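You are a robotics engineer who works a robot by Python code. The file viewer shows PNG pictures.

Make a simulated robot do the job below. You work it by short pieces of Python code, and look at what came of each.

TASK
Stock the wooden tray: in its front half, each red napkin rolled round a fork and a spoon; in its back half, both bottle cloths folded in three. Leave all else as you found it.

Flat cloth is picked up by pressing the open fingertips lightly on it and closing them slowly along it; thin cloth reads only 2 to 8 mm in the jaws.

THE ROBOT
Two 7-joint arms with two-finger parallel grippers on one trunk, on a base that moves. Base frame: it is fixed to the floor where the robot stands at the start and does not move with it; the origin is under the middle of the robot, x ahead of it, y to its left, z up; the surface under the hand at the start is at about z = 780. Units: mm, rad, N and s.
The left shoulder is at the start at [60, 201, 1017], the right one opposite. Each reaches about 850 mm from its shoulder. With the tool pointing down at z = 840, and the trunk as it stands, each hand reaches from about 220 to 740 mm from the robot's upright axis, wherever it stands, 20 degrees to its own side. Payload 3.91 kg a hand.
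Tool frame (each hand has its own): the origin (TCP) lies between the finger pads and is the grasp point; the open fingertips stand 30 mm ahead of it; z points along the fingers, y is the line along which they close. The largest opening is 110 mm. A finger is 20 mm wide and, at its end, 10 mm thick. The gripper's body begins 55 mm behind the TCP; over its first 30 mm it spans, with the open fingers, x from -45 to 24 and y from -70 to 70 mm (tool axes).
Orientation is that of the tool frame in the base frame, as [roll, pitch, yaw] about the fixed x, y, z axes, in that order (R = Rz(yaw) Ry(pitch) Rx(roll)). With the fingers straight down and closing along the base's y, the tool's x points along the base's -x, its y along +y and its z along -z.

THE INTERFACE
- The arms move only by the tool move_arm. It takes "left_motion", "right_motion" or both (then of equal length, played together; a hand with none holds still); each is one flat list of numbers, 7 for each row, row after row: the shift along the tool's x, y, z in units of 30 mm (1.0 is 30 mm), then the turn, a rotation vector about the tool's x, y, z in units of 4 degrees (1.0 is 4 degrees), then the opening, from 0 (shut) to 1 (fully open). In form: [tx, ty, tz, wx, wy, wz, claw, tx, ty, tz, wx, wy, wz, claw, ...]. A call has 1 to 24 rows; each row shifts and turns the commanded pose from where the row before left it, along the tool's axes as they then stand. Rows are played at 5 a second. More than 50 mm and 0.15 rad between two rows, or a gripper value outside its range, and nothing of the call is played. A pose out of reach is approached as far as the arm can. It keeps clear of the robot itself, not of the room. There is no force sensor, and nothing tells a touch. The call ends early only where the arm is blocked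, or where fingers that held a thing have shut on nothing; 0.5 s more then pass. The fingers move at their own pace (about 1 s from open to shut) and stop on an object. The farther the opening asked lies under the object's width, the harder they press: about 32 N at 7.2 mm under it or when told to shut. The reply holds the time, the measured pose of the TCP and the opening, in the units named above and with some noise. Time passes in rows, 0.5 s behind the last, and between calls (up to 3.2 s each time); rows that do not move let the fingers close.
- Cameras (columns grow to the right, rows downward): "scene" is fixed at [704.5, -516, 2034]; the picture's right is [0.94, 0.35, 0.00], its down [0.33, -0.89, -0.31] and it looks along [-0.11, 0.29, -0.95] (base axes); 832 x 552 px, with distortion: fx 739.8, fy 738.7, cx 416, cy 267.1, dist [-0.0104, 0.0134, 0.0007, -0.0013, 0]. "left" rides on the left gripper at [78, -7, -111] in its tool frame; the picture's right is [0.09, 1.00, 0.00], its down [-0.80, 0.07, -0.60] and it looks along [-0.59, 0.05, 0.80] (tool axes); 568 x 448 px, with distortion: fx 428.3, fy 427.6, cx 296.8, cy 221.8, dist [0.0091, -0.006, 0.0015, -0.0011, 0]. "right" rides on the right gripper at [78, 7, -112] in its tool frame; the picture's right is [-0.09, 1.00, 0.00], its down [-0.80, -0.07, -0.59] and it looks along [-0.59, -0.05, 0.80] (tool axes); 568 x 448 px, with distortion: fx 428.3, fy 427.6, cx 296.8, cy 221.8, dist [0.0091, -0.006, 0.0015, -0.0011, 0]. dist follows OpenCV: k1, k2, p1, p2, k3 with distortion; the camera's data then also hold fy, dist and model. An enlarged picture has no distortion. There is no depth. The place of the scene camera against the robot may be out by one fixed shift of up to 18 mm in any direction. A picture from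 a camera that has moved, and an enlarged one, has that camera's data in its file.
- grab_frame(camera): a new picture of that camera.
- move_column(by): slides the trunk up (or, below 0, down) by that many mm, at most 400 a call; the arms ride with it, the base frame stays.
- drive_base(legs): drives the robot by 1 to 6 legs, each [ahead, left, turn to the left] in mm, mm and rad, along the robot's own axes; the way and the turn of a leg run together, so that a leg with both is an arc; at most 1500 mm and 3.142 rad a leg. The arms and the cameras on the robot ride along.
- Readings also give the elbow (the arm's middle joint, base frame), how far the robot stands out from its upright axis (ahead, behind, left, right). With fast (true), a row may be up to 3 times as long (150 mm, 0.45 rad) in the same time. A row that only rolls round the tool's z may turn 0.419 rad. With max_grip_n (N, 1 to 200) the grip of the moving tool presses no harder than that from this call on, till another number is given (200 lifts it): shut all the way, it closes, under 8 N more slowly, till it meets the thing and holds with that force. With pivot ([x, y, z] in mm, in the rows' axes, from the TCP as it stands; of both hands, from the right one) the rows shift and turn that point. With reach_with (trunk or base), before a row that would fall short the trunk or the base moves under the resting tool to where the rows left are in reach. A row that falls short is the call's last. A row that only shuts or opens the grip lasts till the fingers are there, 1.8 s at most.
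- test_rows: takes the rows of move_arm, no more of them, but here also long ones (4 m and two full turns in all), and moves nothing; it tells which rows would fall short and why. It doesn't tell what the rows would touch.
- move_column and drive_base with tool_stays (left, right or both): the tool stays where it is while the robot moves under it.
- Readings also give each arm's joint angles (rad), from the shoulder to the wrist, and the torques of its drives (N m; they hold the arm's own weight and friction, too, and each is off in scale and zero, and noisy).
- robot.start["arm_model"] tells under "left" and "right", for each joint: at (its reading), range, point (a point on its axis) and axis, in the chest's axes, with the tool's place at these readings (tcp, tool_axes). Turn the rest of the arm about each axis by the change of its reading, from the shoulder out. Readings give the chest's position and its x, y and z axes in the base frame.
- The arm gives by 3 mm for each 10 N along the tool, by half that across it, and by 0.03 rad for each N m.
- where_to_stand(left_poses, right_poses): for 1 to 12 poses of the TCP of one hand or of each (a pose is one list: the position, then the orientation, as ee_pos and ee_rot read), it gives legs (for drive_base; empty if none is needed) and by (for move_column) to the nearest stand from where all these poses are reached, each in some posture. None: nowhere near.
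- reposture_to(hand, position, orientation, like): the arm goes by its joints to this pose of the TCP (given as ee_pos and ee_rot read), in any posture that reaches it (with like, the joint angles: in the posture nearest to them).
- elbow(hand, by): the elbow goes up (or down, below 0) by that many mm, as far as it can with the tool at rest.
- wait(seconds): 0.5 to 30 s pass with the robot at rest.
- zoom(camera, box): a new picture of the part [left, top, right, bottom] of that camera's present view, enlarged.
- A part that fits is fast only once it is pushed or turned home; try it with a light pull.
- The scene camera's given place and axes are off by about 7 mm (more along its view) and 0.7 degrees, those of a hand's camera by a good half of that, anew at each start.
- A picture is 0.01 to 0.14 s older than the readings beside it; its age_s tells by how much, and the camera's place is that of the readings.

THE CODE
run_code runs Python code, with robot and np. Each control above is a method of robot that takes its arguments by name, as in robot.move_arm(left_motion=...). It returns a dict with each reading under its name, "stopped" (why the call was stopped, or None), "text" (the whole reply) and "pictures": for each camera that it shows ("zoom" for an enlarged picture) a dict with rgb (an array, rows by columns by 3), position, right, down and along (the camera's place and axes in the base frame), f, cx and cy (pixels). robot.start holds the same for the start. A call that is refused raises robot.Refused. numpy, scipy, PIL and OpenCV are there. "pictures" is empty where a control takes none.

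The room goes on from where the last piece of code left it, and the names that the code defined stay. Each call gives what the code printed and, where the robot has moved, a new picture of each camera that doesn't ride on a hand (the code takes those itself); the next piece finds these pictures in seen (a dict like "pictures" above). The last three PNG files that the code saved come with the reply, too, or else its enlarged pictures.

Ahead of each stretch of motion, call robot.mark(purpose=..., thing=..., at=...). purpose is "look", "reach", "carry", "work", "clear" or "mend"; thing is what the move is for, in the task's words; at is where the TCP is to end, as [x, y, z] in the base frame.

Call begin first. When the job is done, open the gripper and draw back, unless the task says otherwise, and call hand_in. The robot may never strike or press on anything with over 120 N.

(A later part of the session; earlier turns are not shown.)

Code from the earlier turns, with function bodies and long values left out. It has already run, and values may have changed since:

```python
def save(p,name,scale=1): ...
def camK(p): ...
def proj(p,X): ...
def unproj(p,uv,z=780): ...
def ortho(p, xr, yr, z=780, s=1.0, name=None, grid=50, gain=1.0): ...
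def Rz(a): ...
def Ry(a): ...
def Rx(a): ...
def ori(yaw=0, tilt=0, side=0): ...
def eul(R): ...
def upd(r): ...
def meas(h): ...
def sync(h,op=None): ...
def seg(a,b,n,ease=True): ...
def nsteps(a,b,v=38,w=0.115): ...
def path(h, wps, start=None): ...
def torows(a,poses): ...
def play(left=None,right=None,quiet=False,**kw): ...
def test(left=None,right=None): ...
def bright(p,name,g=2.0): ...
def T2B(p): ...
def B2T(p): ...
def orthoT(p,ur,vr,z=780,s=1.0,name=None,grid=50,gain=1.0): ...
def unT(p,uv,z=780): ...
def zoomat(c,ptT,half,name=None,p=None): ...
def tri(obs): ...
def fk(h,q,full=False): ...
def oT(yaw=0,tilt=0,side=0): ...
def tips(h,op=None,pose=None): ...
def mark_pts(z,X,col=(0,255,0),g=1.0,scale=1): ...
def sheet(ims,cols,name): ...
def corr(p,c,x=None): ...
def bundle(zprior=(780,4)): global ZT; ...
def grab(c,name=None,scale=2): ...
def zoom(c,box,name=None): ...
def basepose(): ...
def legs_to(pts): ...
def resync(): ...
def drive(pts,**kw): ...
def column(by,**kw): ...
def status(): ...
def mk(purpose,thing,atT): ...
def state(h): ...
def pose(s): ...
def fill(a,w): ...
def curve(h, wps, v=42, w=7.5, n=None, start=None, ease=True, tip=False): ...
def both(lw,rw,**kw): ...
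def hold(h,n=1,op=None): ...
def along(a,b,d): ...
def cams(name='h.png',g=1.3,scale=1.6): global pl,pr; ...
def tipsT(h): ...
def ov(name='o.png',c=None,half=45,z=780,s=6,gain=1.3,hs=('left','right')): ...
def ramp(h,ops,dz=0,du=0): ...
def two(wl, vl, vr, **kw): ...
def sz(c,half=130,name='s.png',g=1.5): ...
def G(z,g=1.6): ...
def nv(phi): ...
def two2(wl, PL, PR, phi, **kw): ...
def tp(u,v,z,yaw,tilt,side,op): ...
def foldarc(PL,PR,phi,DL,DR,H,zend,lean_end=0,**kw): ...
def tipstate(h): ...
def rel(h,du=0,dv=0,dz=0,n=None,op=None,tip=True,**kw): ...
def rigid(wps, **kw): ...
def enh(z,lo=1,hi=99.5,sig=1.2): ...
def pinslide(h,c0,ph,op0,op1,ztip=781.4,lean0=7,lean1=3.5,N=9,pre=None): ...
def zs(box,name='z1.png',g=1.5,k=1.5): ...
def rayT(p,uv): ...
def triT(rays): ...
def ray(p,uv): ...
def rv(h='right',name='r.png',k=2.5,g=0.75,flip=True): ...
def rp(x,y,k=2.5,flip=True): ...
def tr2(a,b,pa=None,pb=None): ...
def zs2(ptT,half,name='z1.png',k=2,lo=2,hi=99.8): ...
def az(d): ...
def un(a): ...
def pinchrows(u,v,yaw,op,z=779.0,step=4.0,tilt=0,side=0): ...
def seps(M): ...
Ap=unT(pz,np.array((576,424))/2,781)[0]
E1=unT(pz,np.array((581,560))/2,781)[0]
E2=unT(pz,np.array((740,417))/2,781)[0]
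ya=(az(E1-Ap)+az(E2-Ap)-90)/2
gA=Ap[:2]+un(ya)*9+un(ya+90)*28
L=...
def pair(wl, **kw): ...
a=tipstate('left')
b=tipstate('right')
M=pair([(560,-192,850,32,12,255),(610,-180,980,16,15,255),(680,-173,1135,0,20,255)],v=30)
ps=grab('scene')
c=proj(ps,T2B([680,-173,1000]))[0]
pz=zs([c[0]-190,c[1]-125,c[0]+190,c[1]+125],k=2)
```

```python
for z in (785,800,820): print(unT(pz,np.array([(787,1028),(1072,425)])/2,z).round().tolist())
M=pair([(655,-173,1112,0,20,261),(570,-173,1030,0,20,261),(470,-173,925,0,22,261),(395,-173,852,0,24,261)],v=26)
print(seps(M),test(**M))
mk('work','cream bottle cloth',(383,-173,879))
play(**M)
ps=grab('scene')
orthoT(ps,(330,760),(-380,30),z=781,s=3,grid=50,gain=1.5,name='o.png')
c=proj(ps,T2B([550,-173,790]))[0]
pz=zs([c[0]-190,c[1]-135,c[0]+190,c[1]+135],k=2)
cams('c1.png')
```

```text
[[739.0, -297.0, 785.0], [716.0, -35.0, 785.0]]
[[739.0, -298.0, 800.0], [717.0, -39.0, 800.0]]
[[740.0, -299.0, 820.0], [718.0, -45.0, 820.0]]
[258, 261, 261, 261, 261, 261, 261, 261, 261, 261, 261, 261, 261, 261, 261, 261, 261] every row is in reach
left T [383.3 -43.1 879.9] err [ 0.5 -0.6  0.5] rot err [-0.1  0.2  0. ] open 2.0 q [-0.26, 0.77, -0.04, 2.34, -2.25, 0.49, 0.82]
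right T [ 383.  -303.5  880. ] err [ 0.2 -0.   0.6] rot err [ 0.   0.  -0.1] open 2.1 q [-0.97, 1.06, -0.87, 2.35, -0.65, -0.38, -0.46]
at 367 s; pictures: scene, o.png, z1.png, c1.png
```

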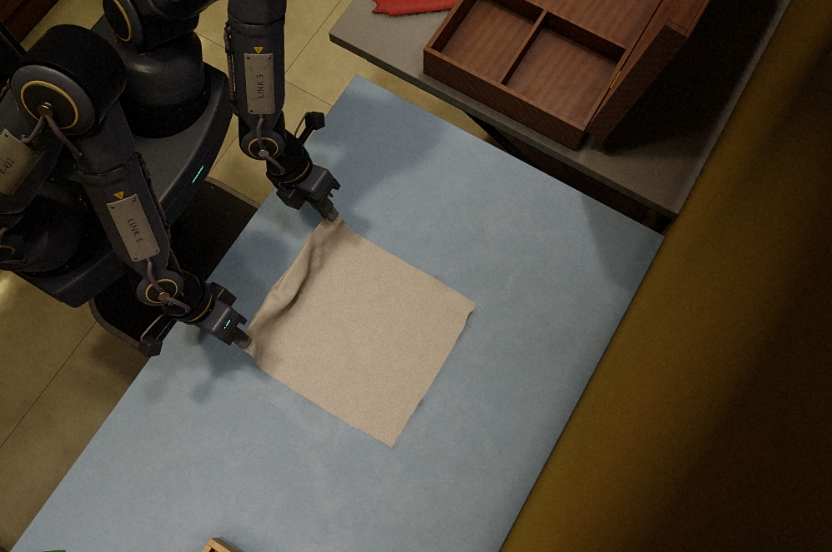

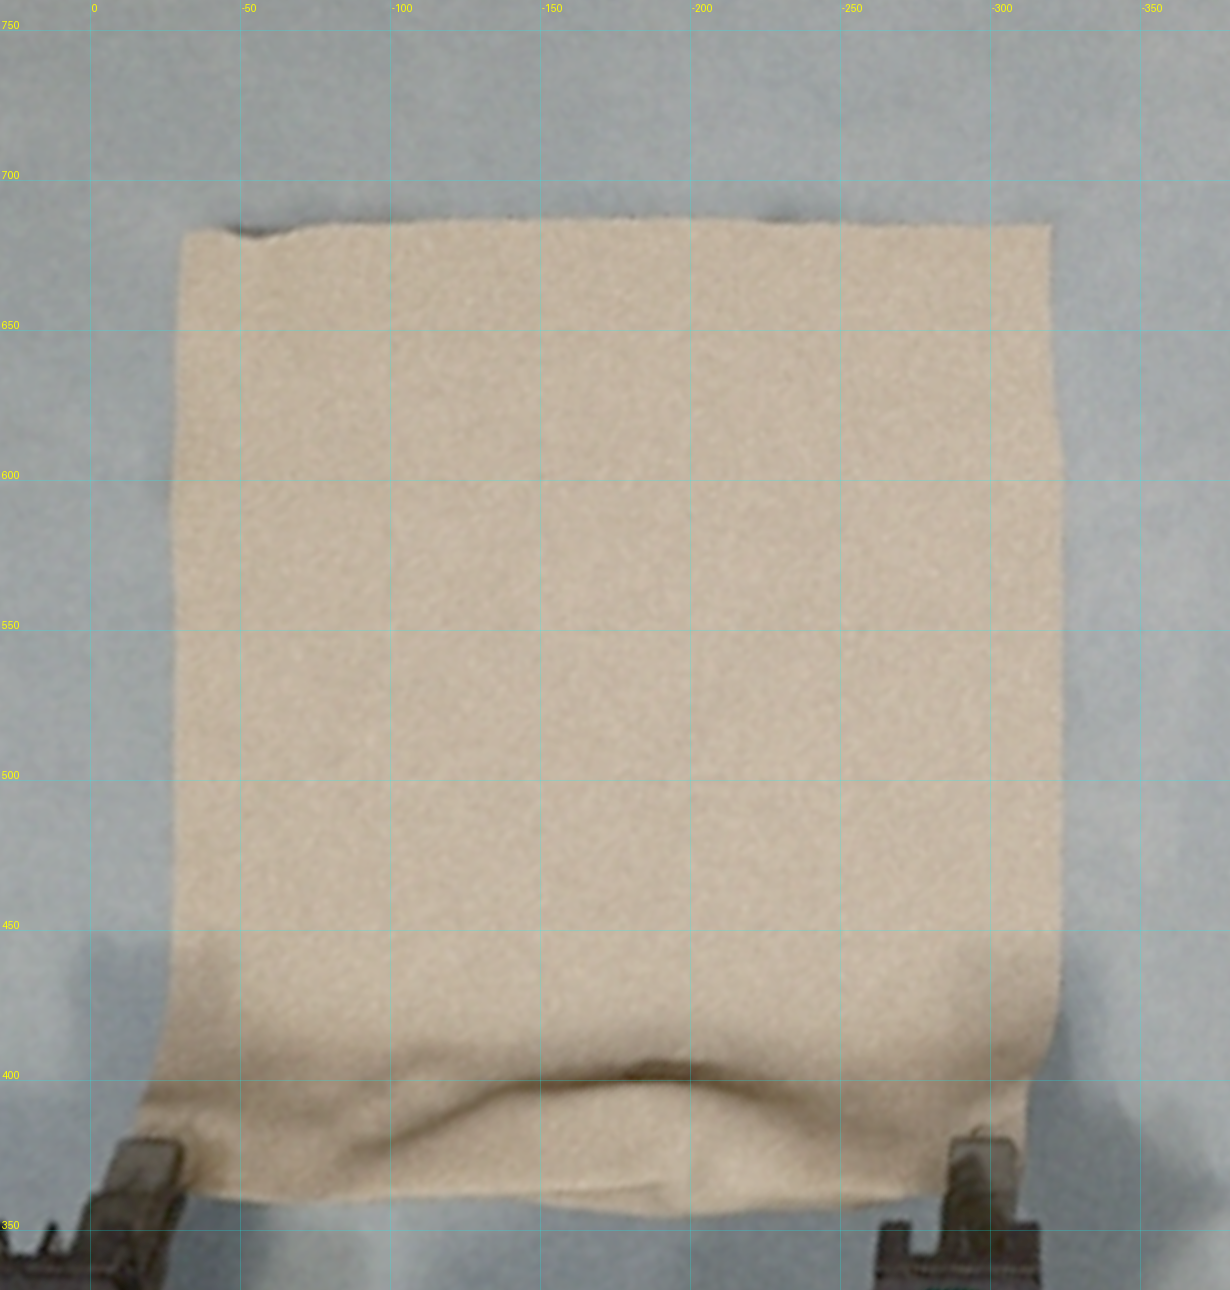

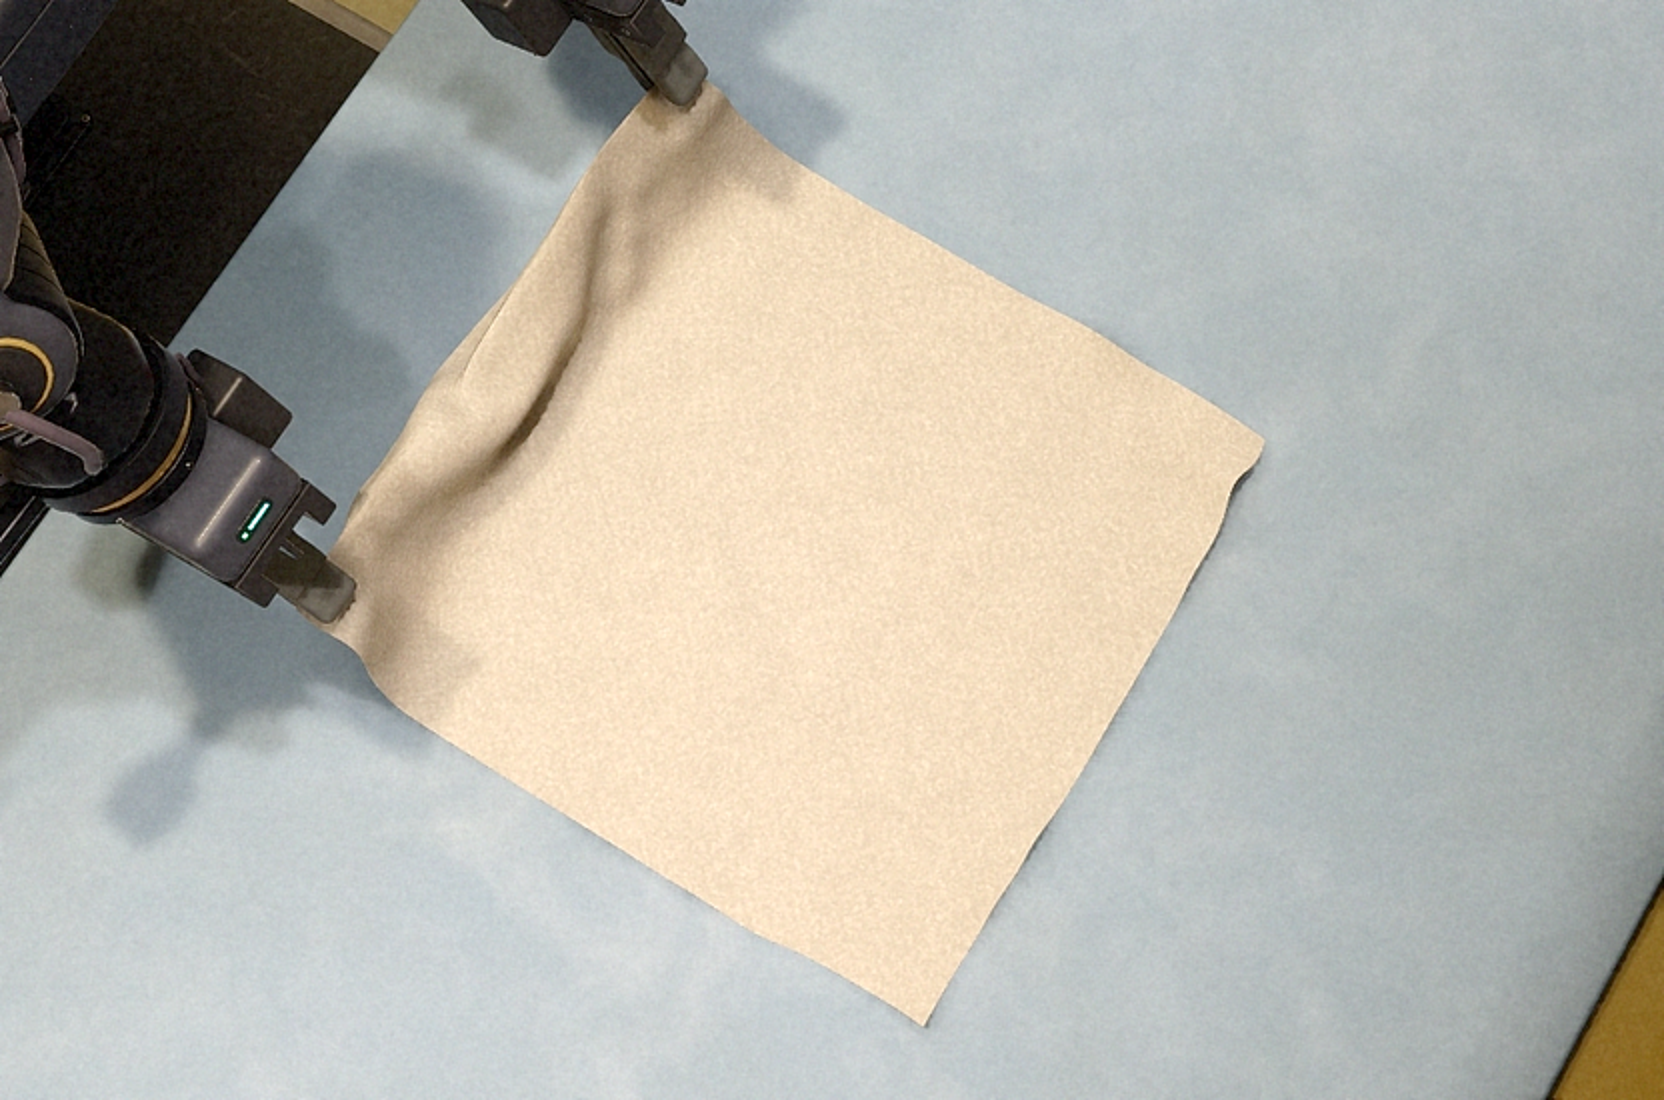

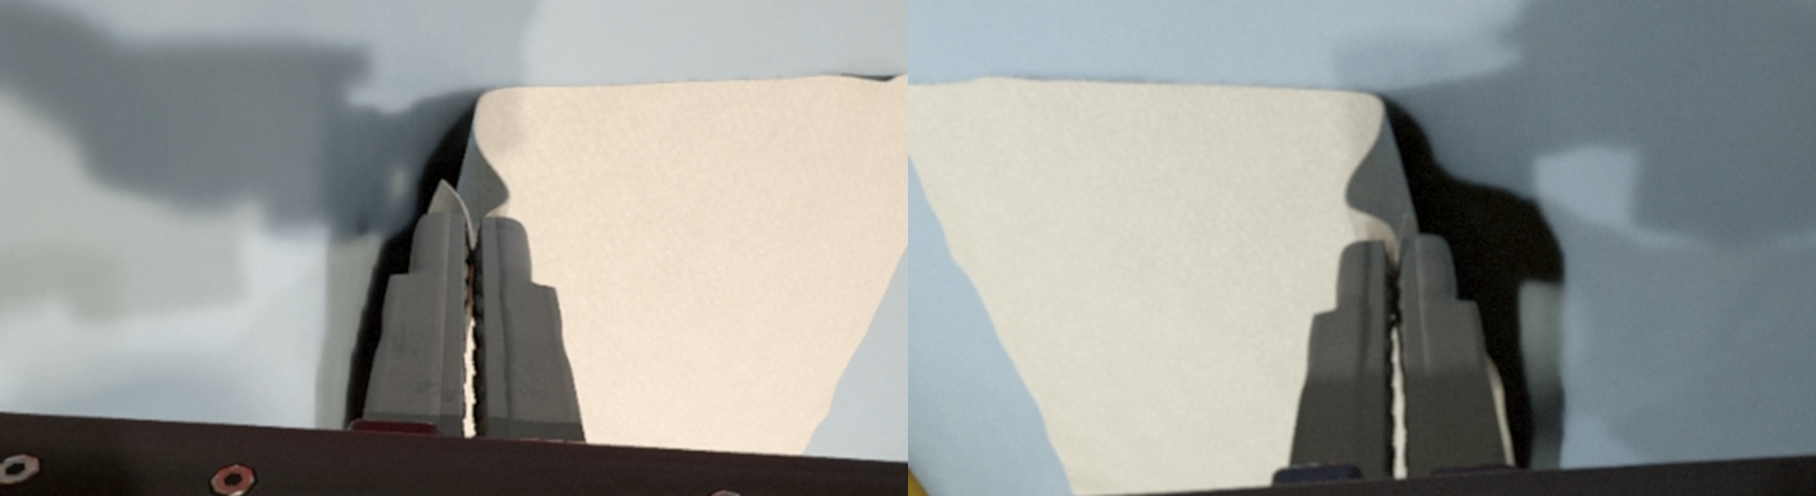

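```python
M=pair([(412,-175,866,0,17,272),(445,-175.5,866,0,4,274),(478,-175.5,842,0,-12,274),(497,-175.5,815,0,-22,274),(506,-175.5,798,0,-28,274)],v=16,w=6)
print(seps(M),test(**M))
mk('work','cream bottle cloth',(520,-175,825))
play(**M)
ps=grab('scene')
orthoT(ps,(330,760),(-380,30),z=783,s=3,grid=50,gain=1.5,name='o.png')
cams('c1.png')
```

```text
[265, 272, 273, 274, 274, 274, 274, 274, 274, 274, 274] every row is in reach
left T [520.3 -38.8 825.4] err [ 0.2 -0.3  0.9] rot err [-0.1 -0.3  0. ] open 2.0 q [0.04, 1.32, 0.21, 1.01, -0.48, 1.39, -1.2]
right T [ 520.2 -312.2  825. ] err [0.1 0.3 0.5] rot err [-0.  -0.1 -0. ] open 2.1 q [0.04, 1.3, 0.14, 1.03, -0.43, 1.37, -1.23]
at 370 s; pictures: scene, o.png, c1.png
```

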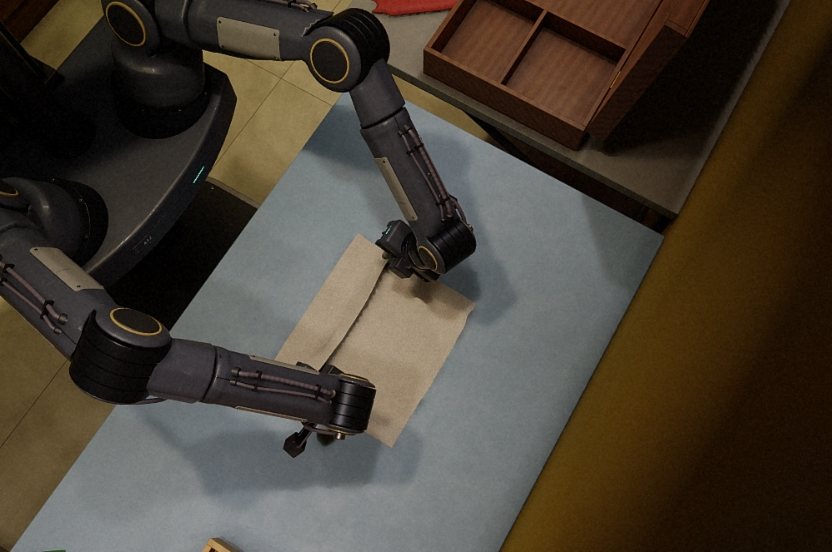

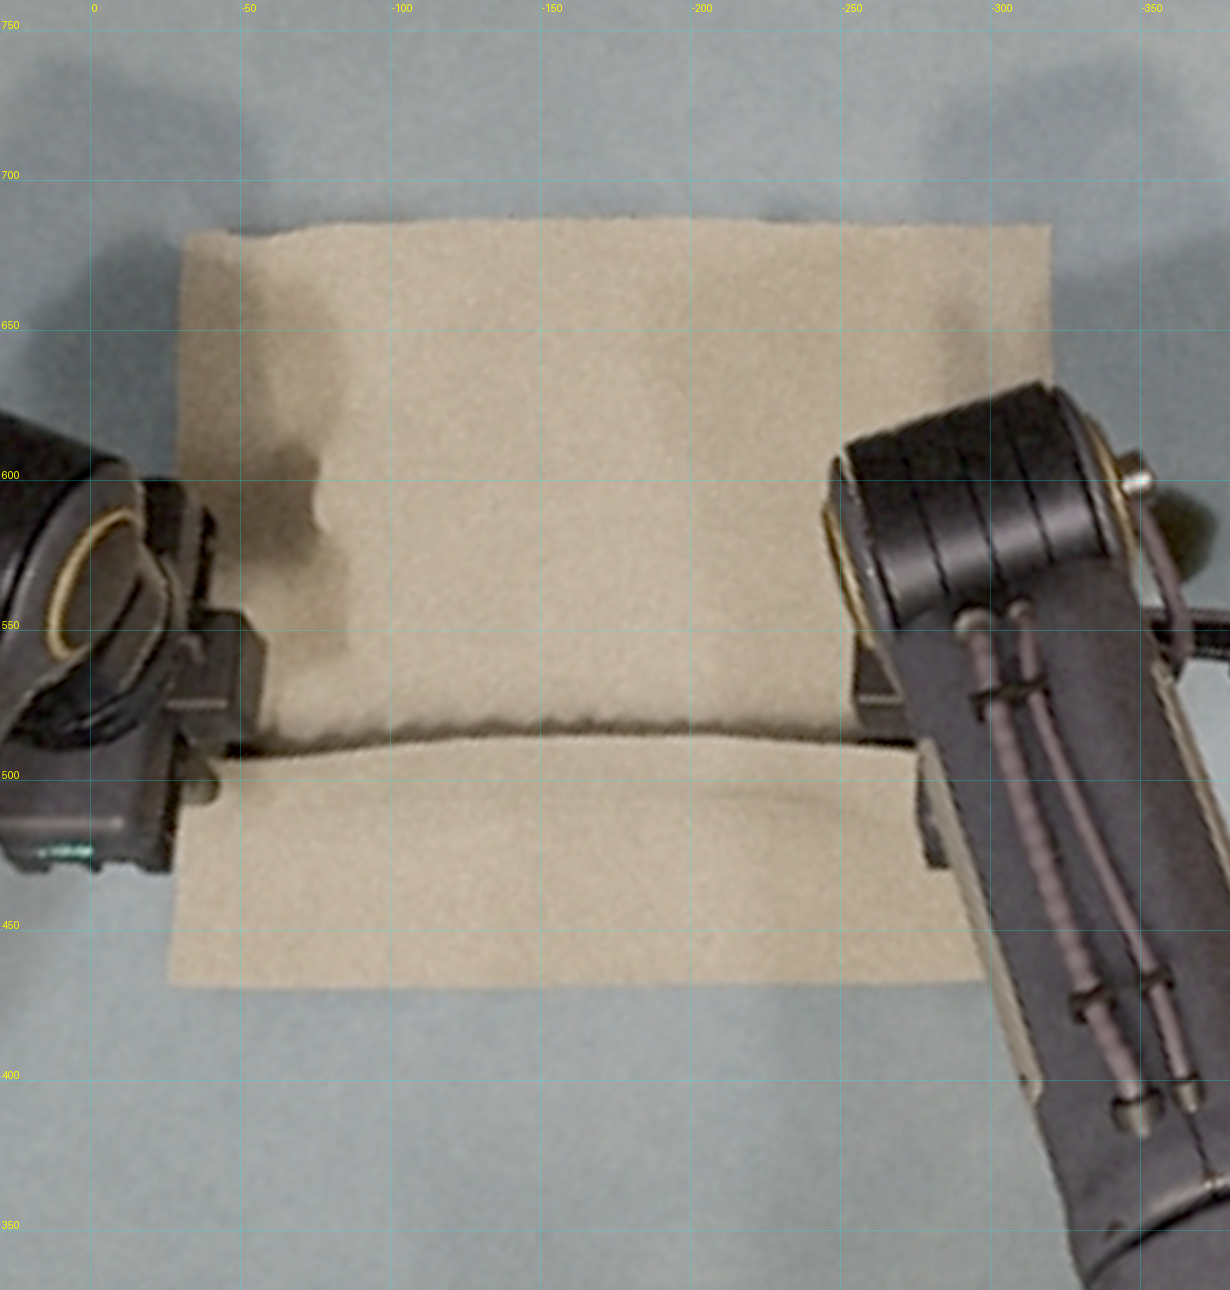

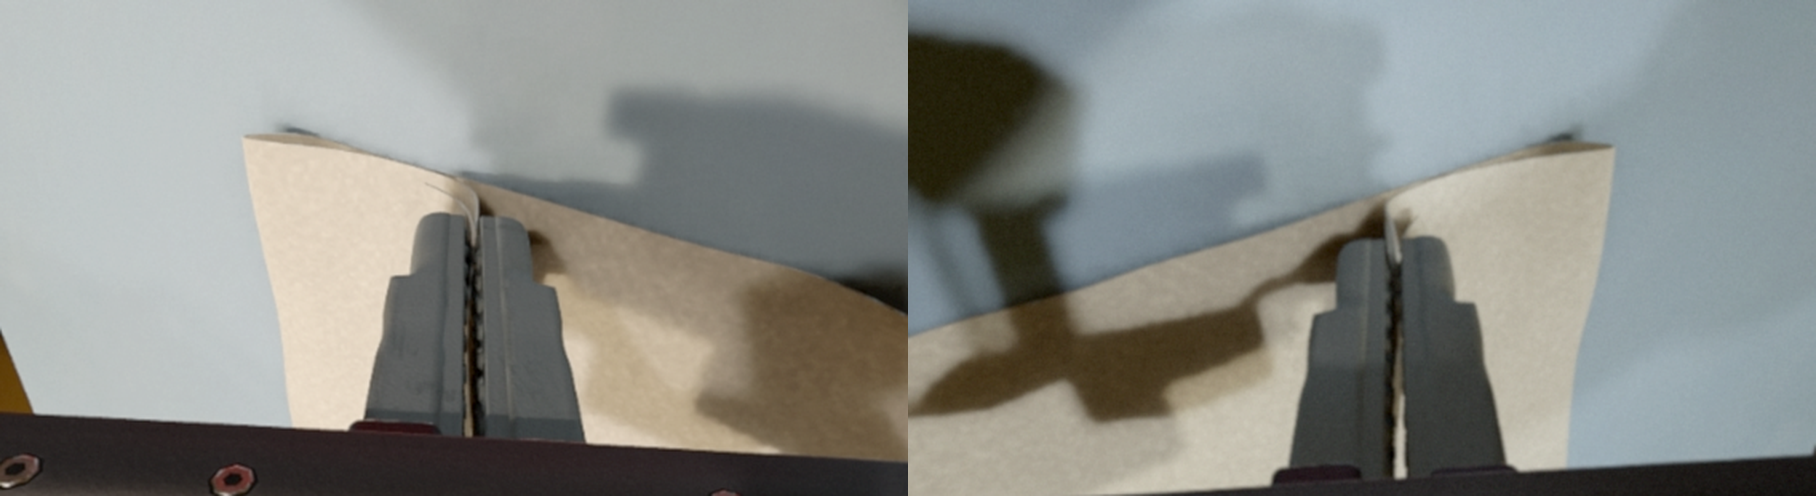

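```python
M=pair([(508,-175.5,802,0,-28,274,18),(512,-175.5,809,0,-28,274,40),(524,-175.5,826,0,-26,274,56),(580,-175.5,850,0,-12,273,50),(640,-175.5,830,0,-1,272,42),(656,-175.5,806,0,0,271,42)],v=22,w=6)
M={h:[tp(*tipstate(h)[:6],8)]+M[h] for h in M}
print([round(x[2]) for x in M['left']],test(**M))
mk('reach','cream bottle cloth',(656,-175,810))
play(**M)
ps=grab('scene')
orthoT(ps,(380,720),(-380,30),z=783,s=3,grid=50,gain=1.5,name='o2.png')
ov('o.png',half=55,z=781,s=6)
```

```text
[8, 34, 56, 55, 53, 50, 47, 44, 42, 42, 42] every row is in reach
left T [657.1 -40.5 837.1] err [ 1.1 -0.5  1.1] rot err [ 0.1 -0.2  0. ] open 40.9 q [-0.01, 1.36, 0.18, 0.76, -0.6, 1.11, -1.23]
right T [ 656.7 -310.4  836.8] err [0.7 0.6 0.8] rot err [ 0.  -0.1  0.1] open 43.5 q [-0.01, 1.34, 0.12, 0.79, -0.53, 1.08, -1.26]
at 374 s; pictures: scene, o2.png, o.png
```

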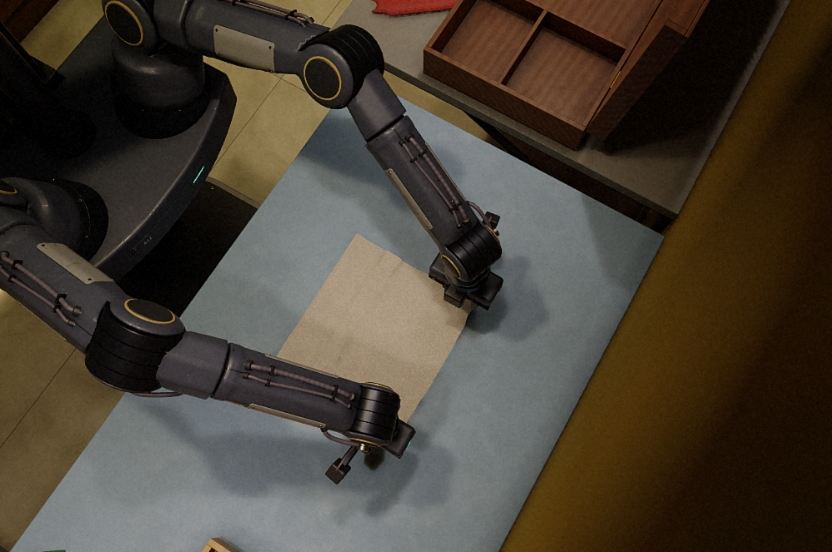

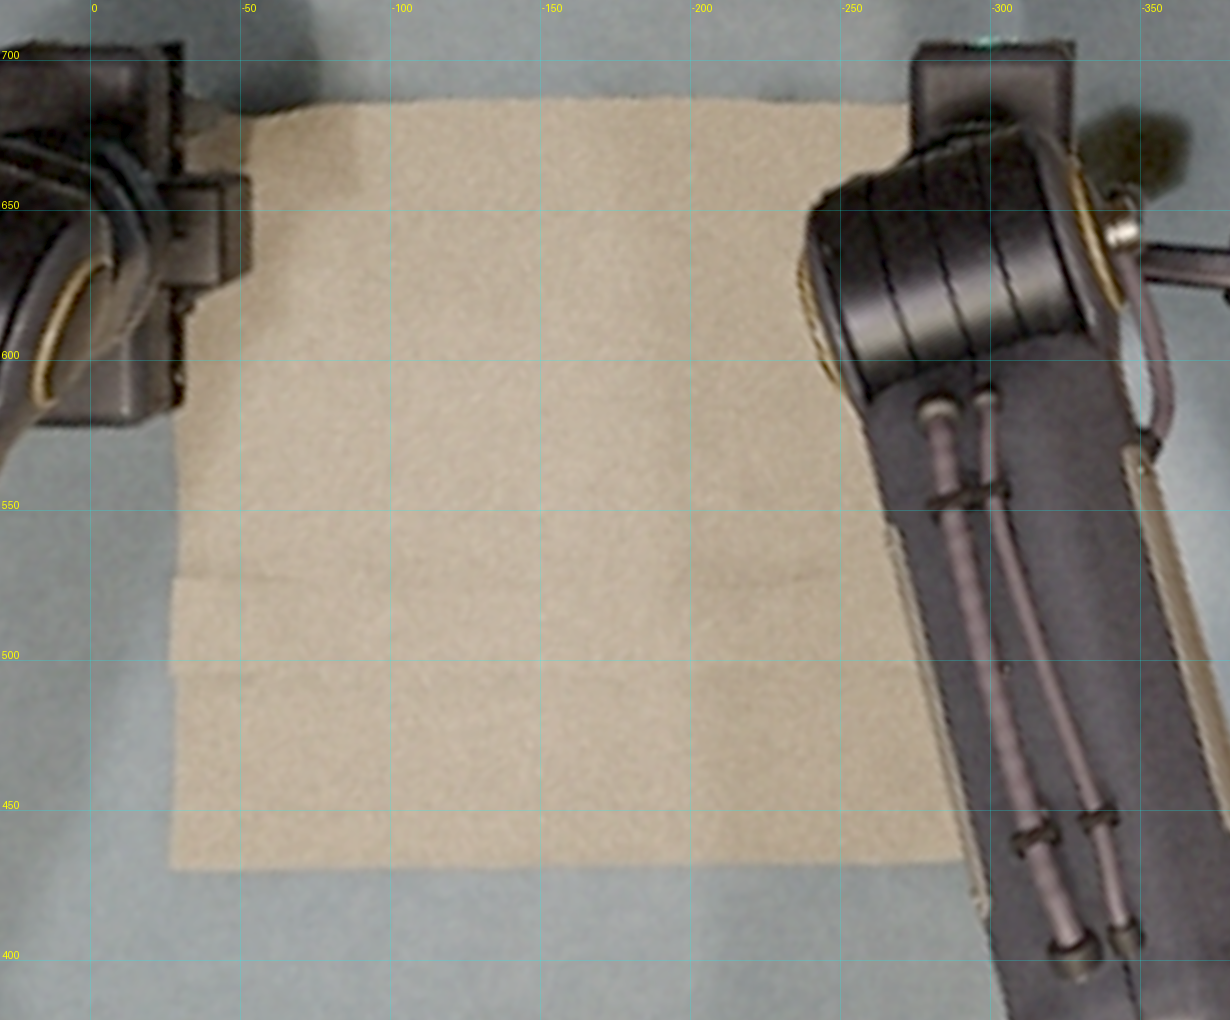

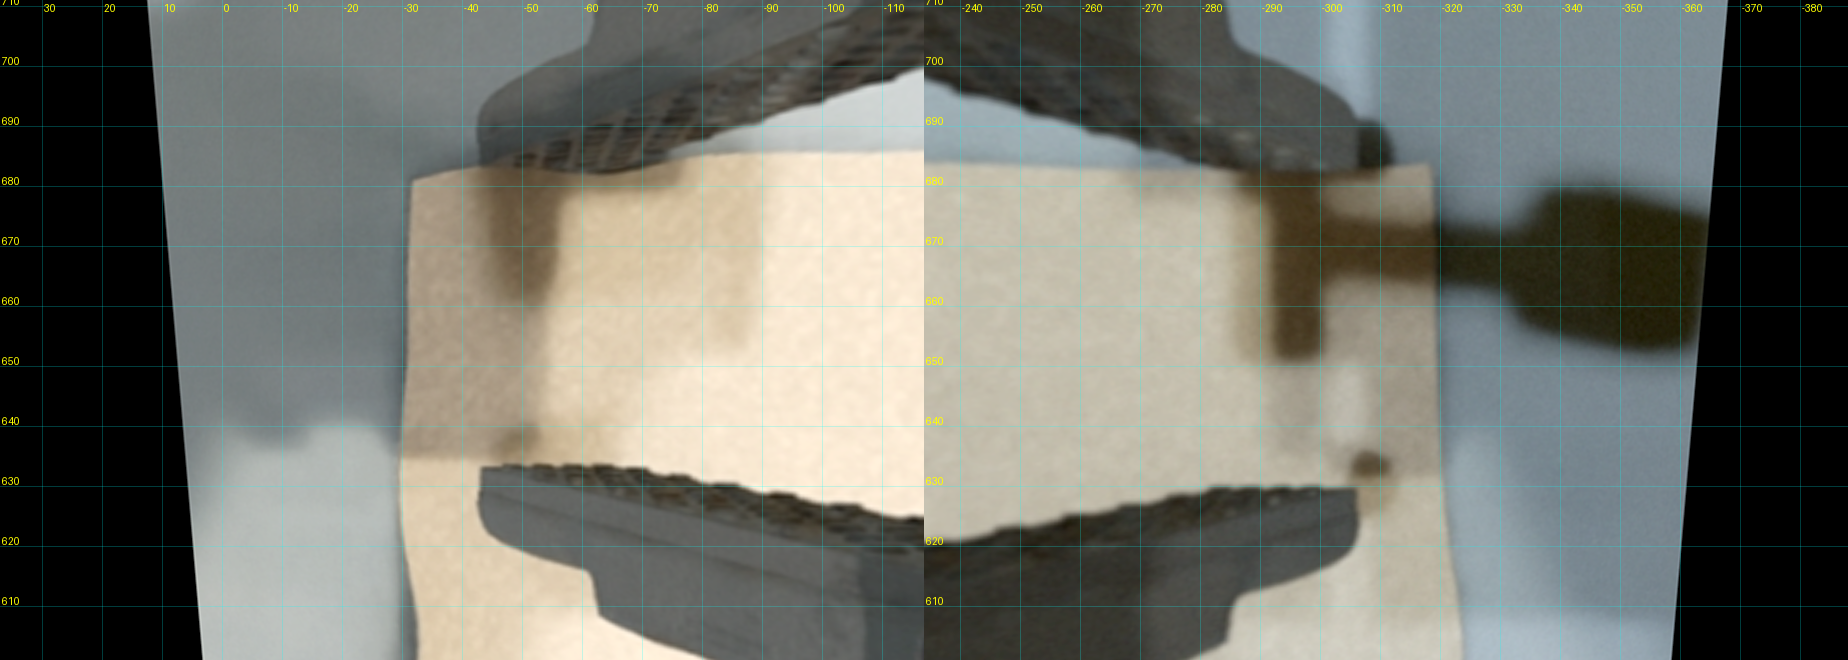

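```python
pa=zs2((510,-50,785),32,'z1.png',lo=8); pb=zs2((510,-190,785),45,'z2.png',lo=25)
cams('c1.png')
```

```text
at 374 s; pictures: z1.png, z2.png, c1.png
```

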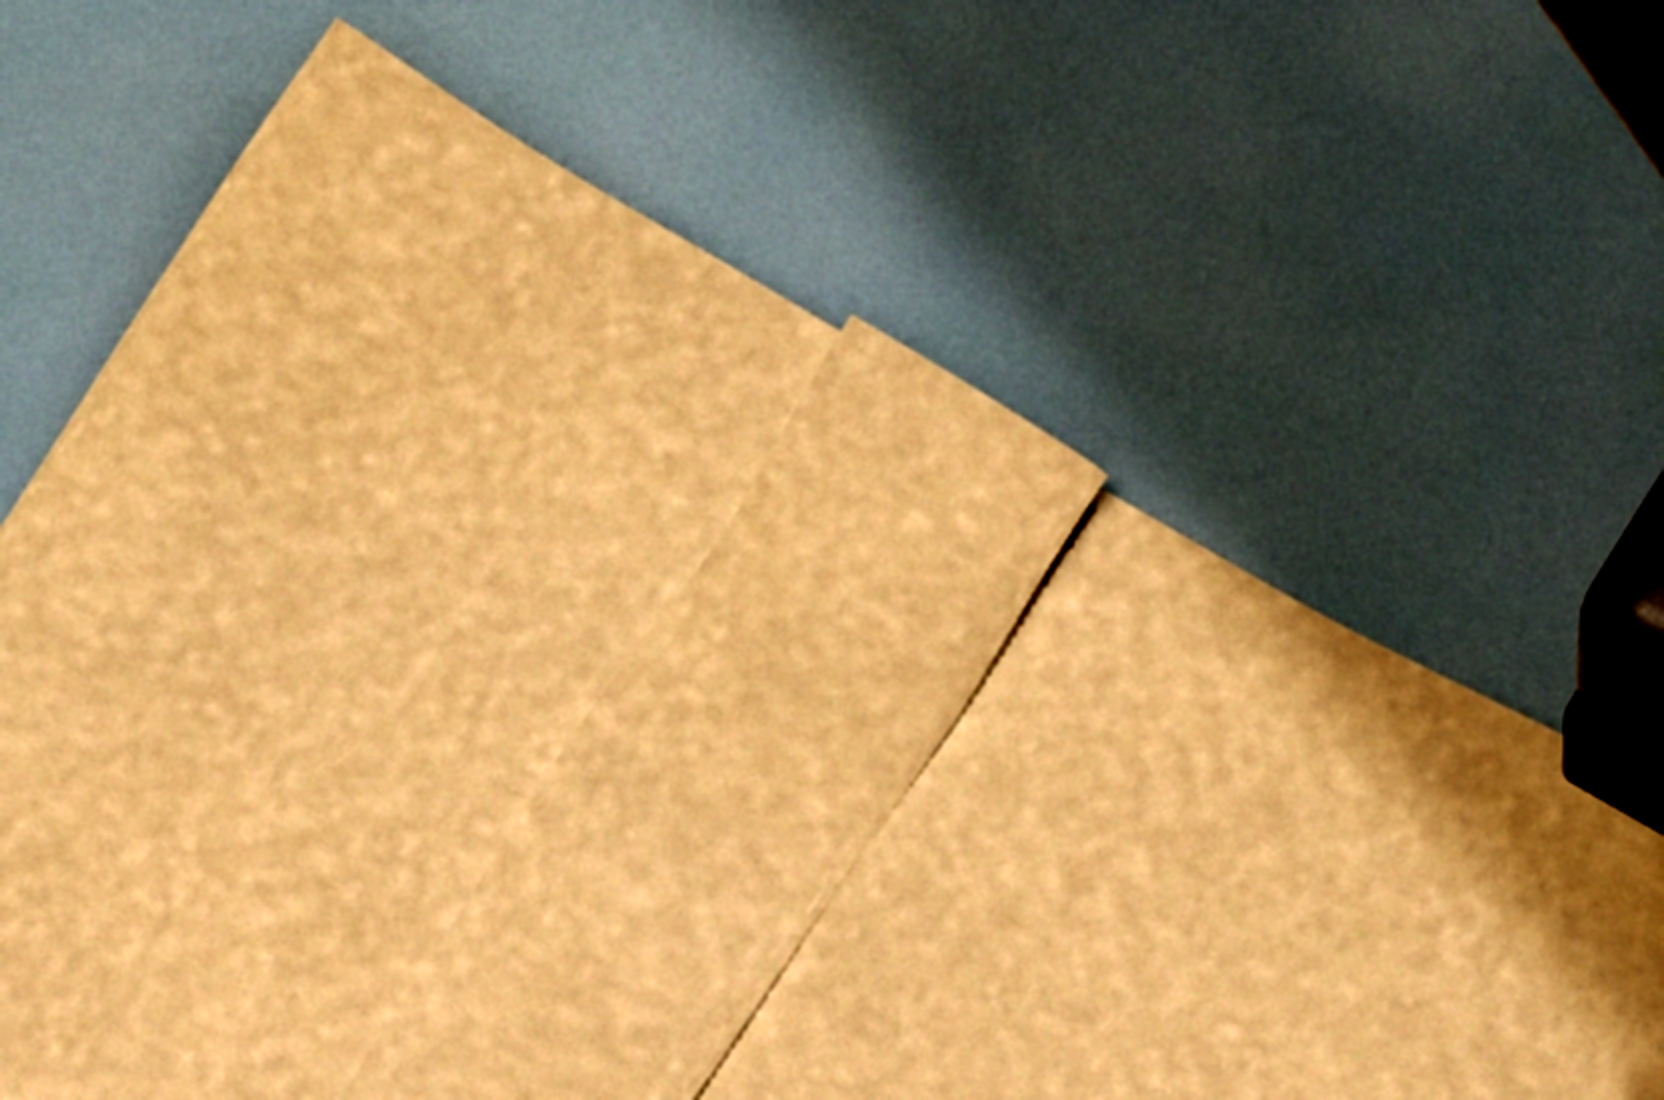

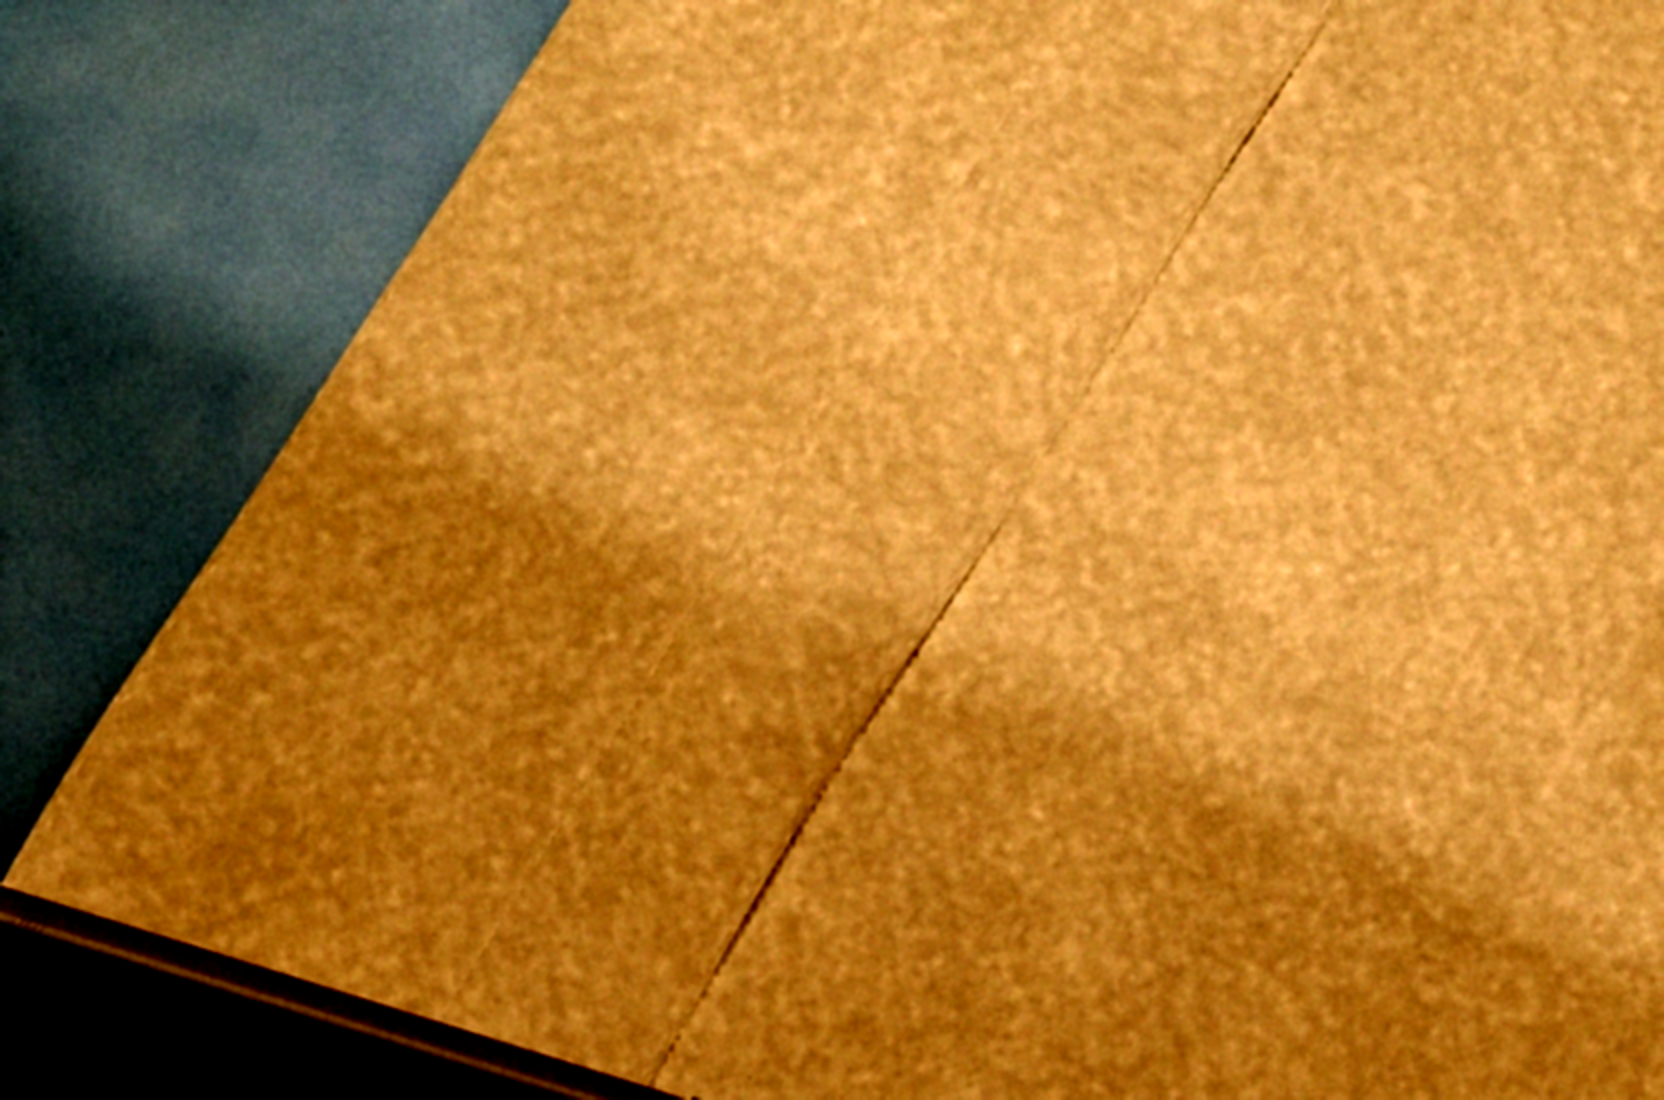

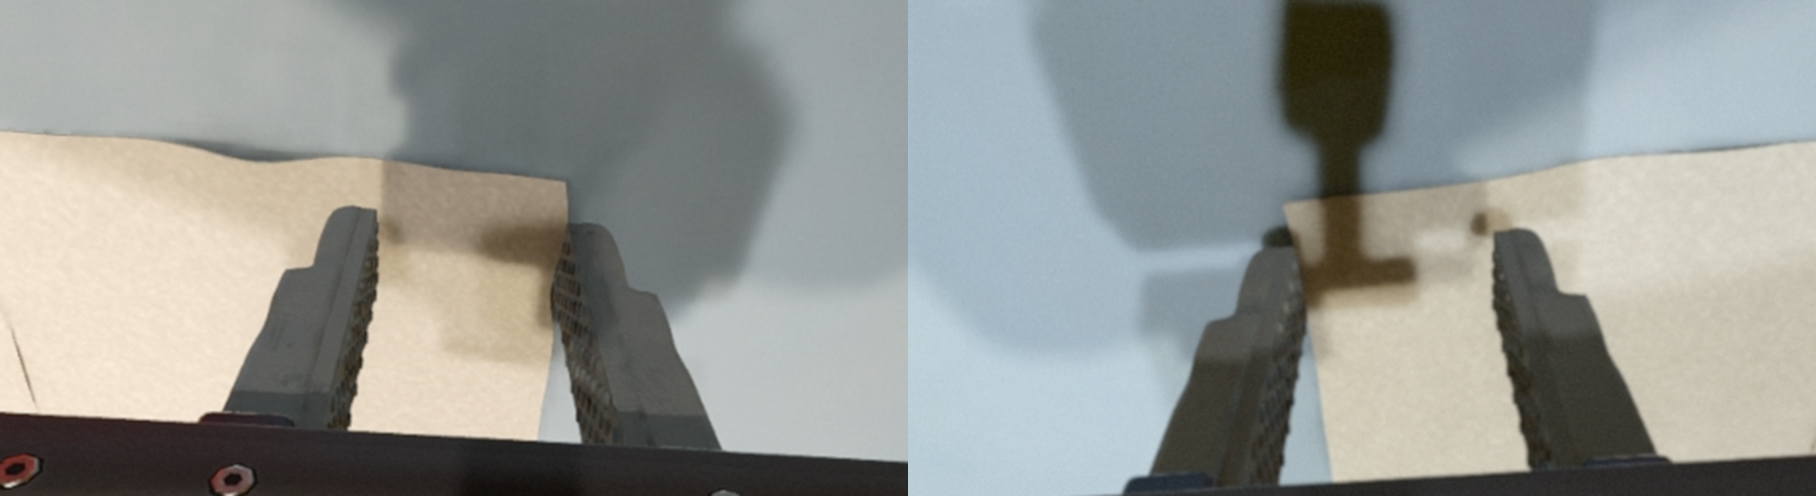

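```python
M=pair([(620,-176,808,0,0,273,48),(572,-176.5,803,0,0,275,40),(560,-176.5,795,0,0,275,40)],v=24)
mk('mend','cream bottle cloth',(560,-176.5,809))
play(**M)
ov('o.png',half=55,z=781,s=6)
```

```text
left T [561.  -39.3 825.9] err [ 1.  -0.3  0.9] rot err [ 0.2 -0.2  0.1] open 39.9 q [-0.01, 1.14, 0.11, 1.34, -0.65, 0.8, -1.02]
right T [ 560.4 -313.7  825.2] err [0.4 0.3 0.2] rot err [ 0.  -0.2  0.1] open 40.5 q [-0.02, 1.12, 0.05, 1.36, -0.59, 0.77, -1.08]
at 375 s; pictures: scene, o.png
```

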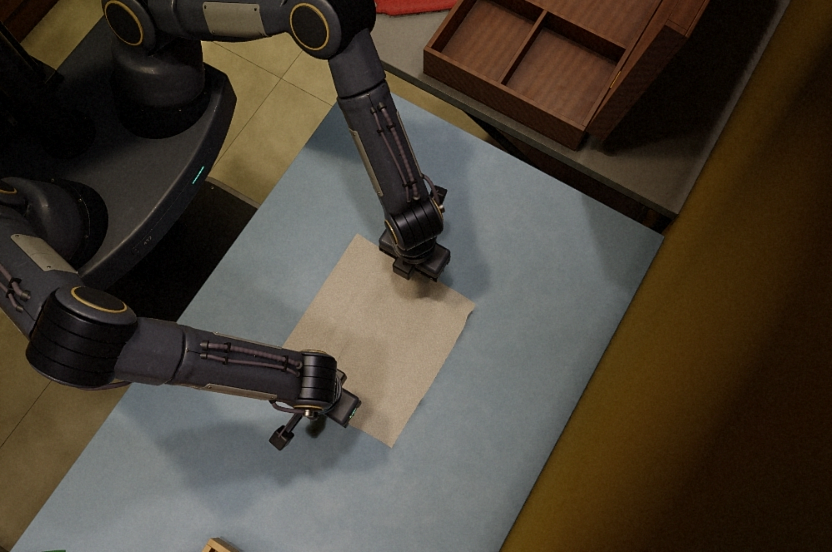

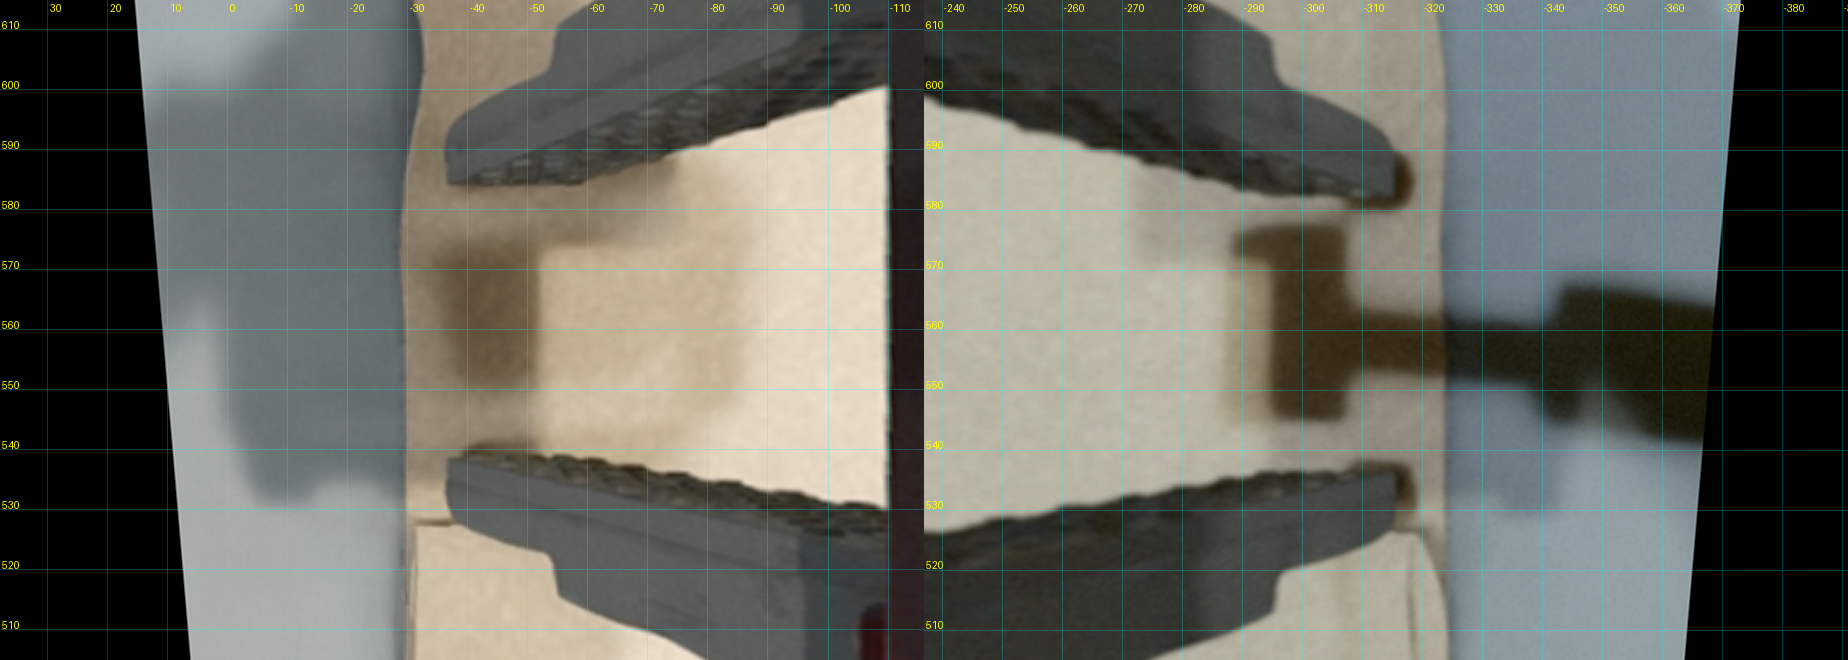

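```python
mk('mend','cream bottle cloth',(560,-176.5,809))
M=pair([(560,-176.5,786,0,0,275,40),(560,-176.5,779.1,0,0,275,40)],v=12)
M['left']+=pinchrows(559.5,-39,-90,40,z=779.1); M['right']+=pinchrows(560,-314,90,40,z=779.1)
play(**M)
cams('c1.png')
ps=grab('scene')
orthoT(ps,(380,720),(-380,30),z=783,s=3,grid=50,gain=1.5,name='o2.png')
```

```text
left T [560.2 -39.6 811.4] err [ 0.7 -0.6  2.3] rot err [ 0.  -0.   0.1] open 2.3 q [-0.01, 1.17, 0.1, 1.32, -0.66, 0.78, -1.02]
right T [ 561.4 -313.5  811. ] err [1.4 0.5 1.9] rot err [ 0.1 -0.2  0.1] open 2.1 q [-0.01, 1.15, 0.04, 1.34, -0.59, 0.75, -1.08]
at 384 s; pictures: scene, c1.png, o2.png
```

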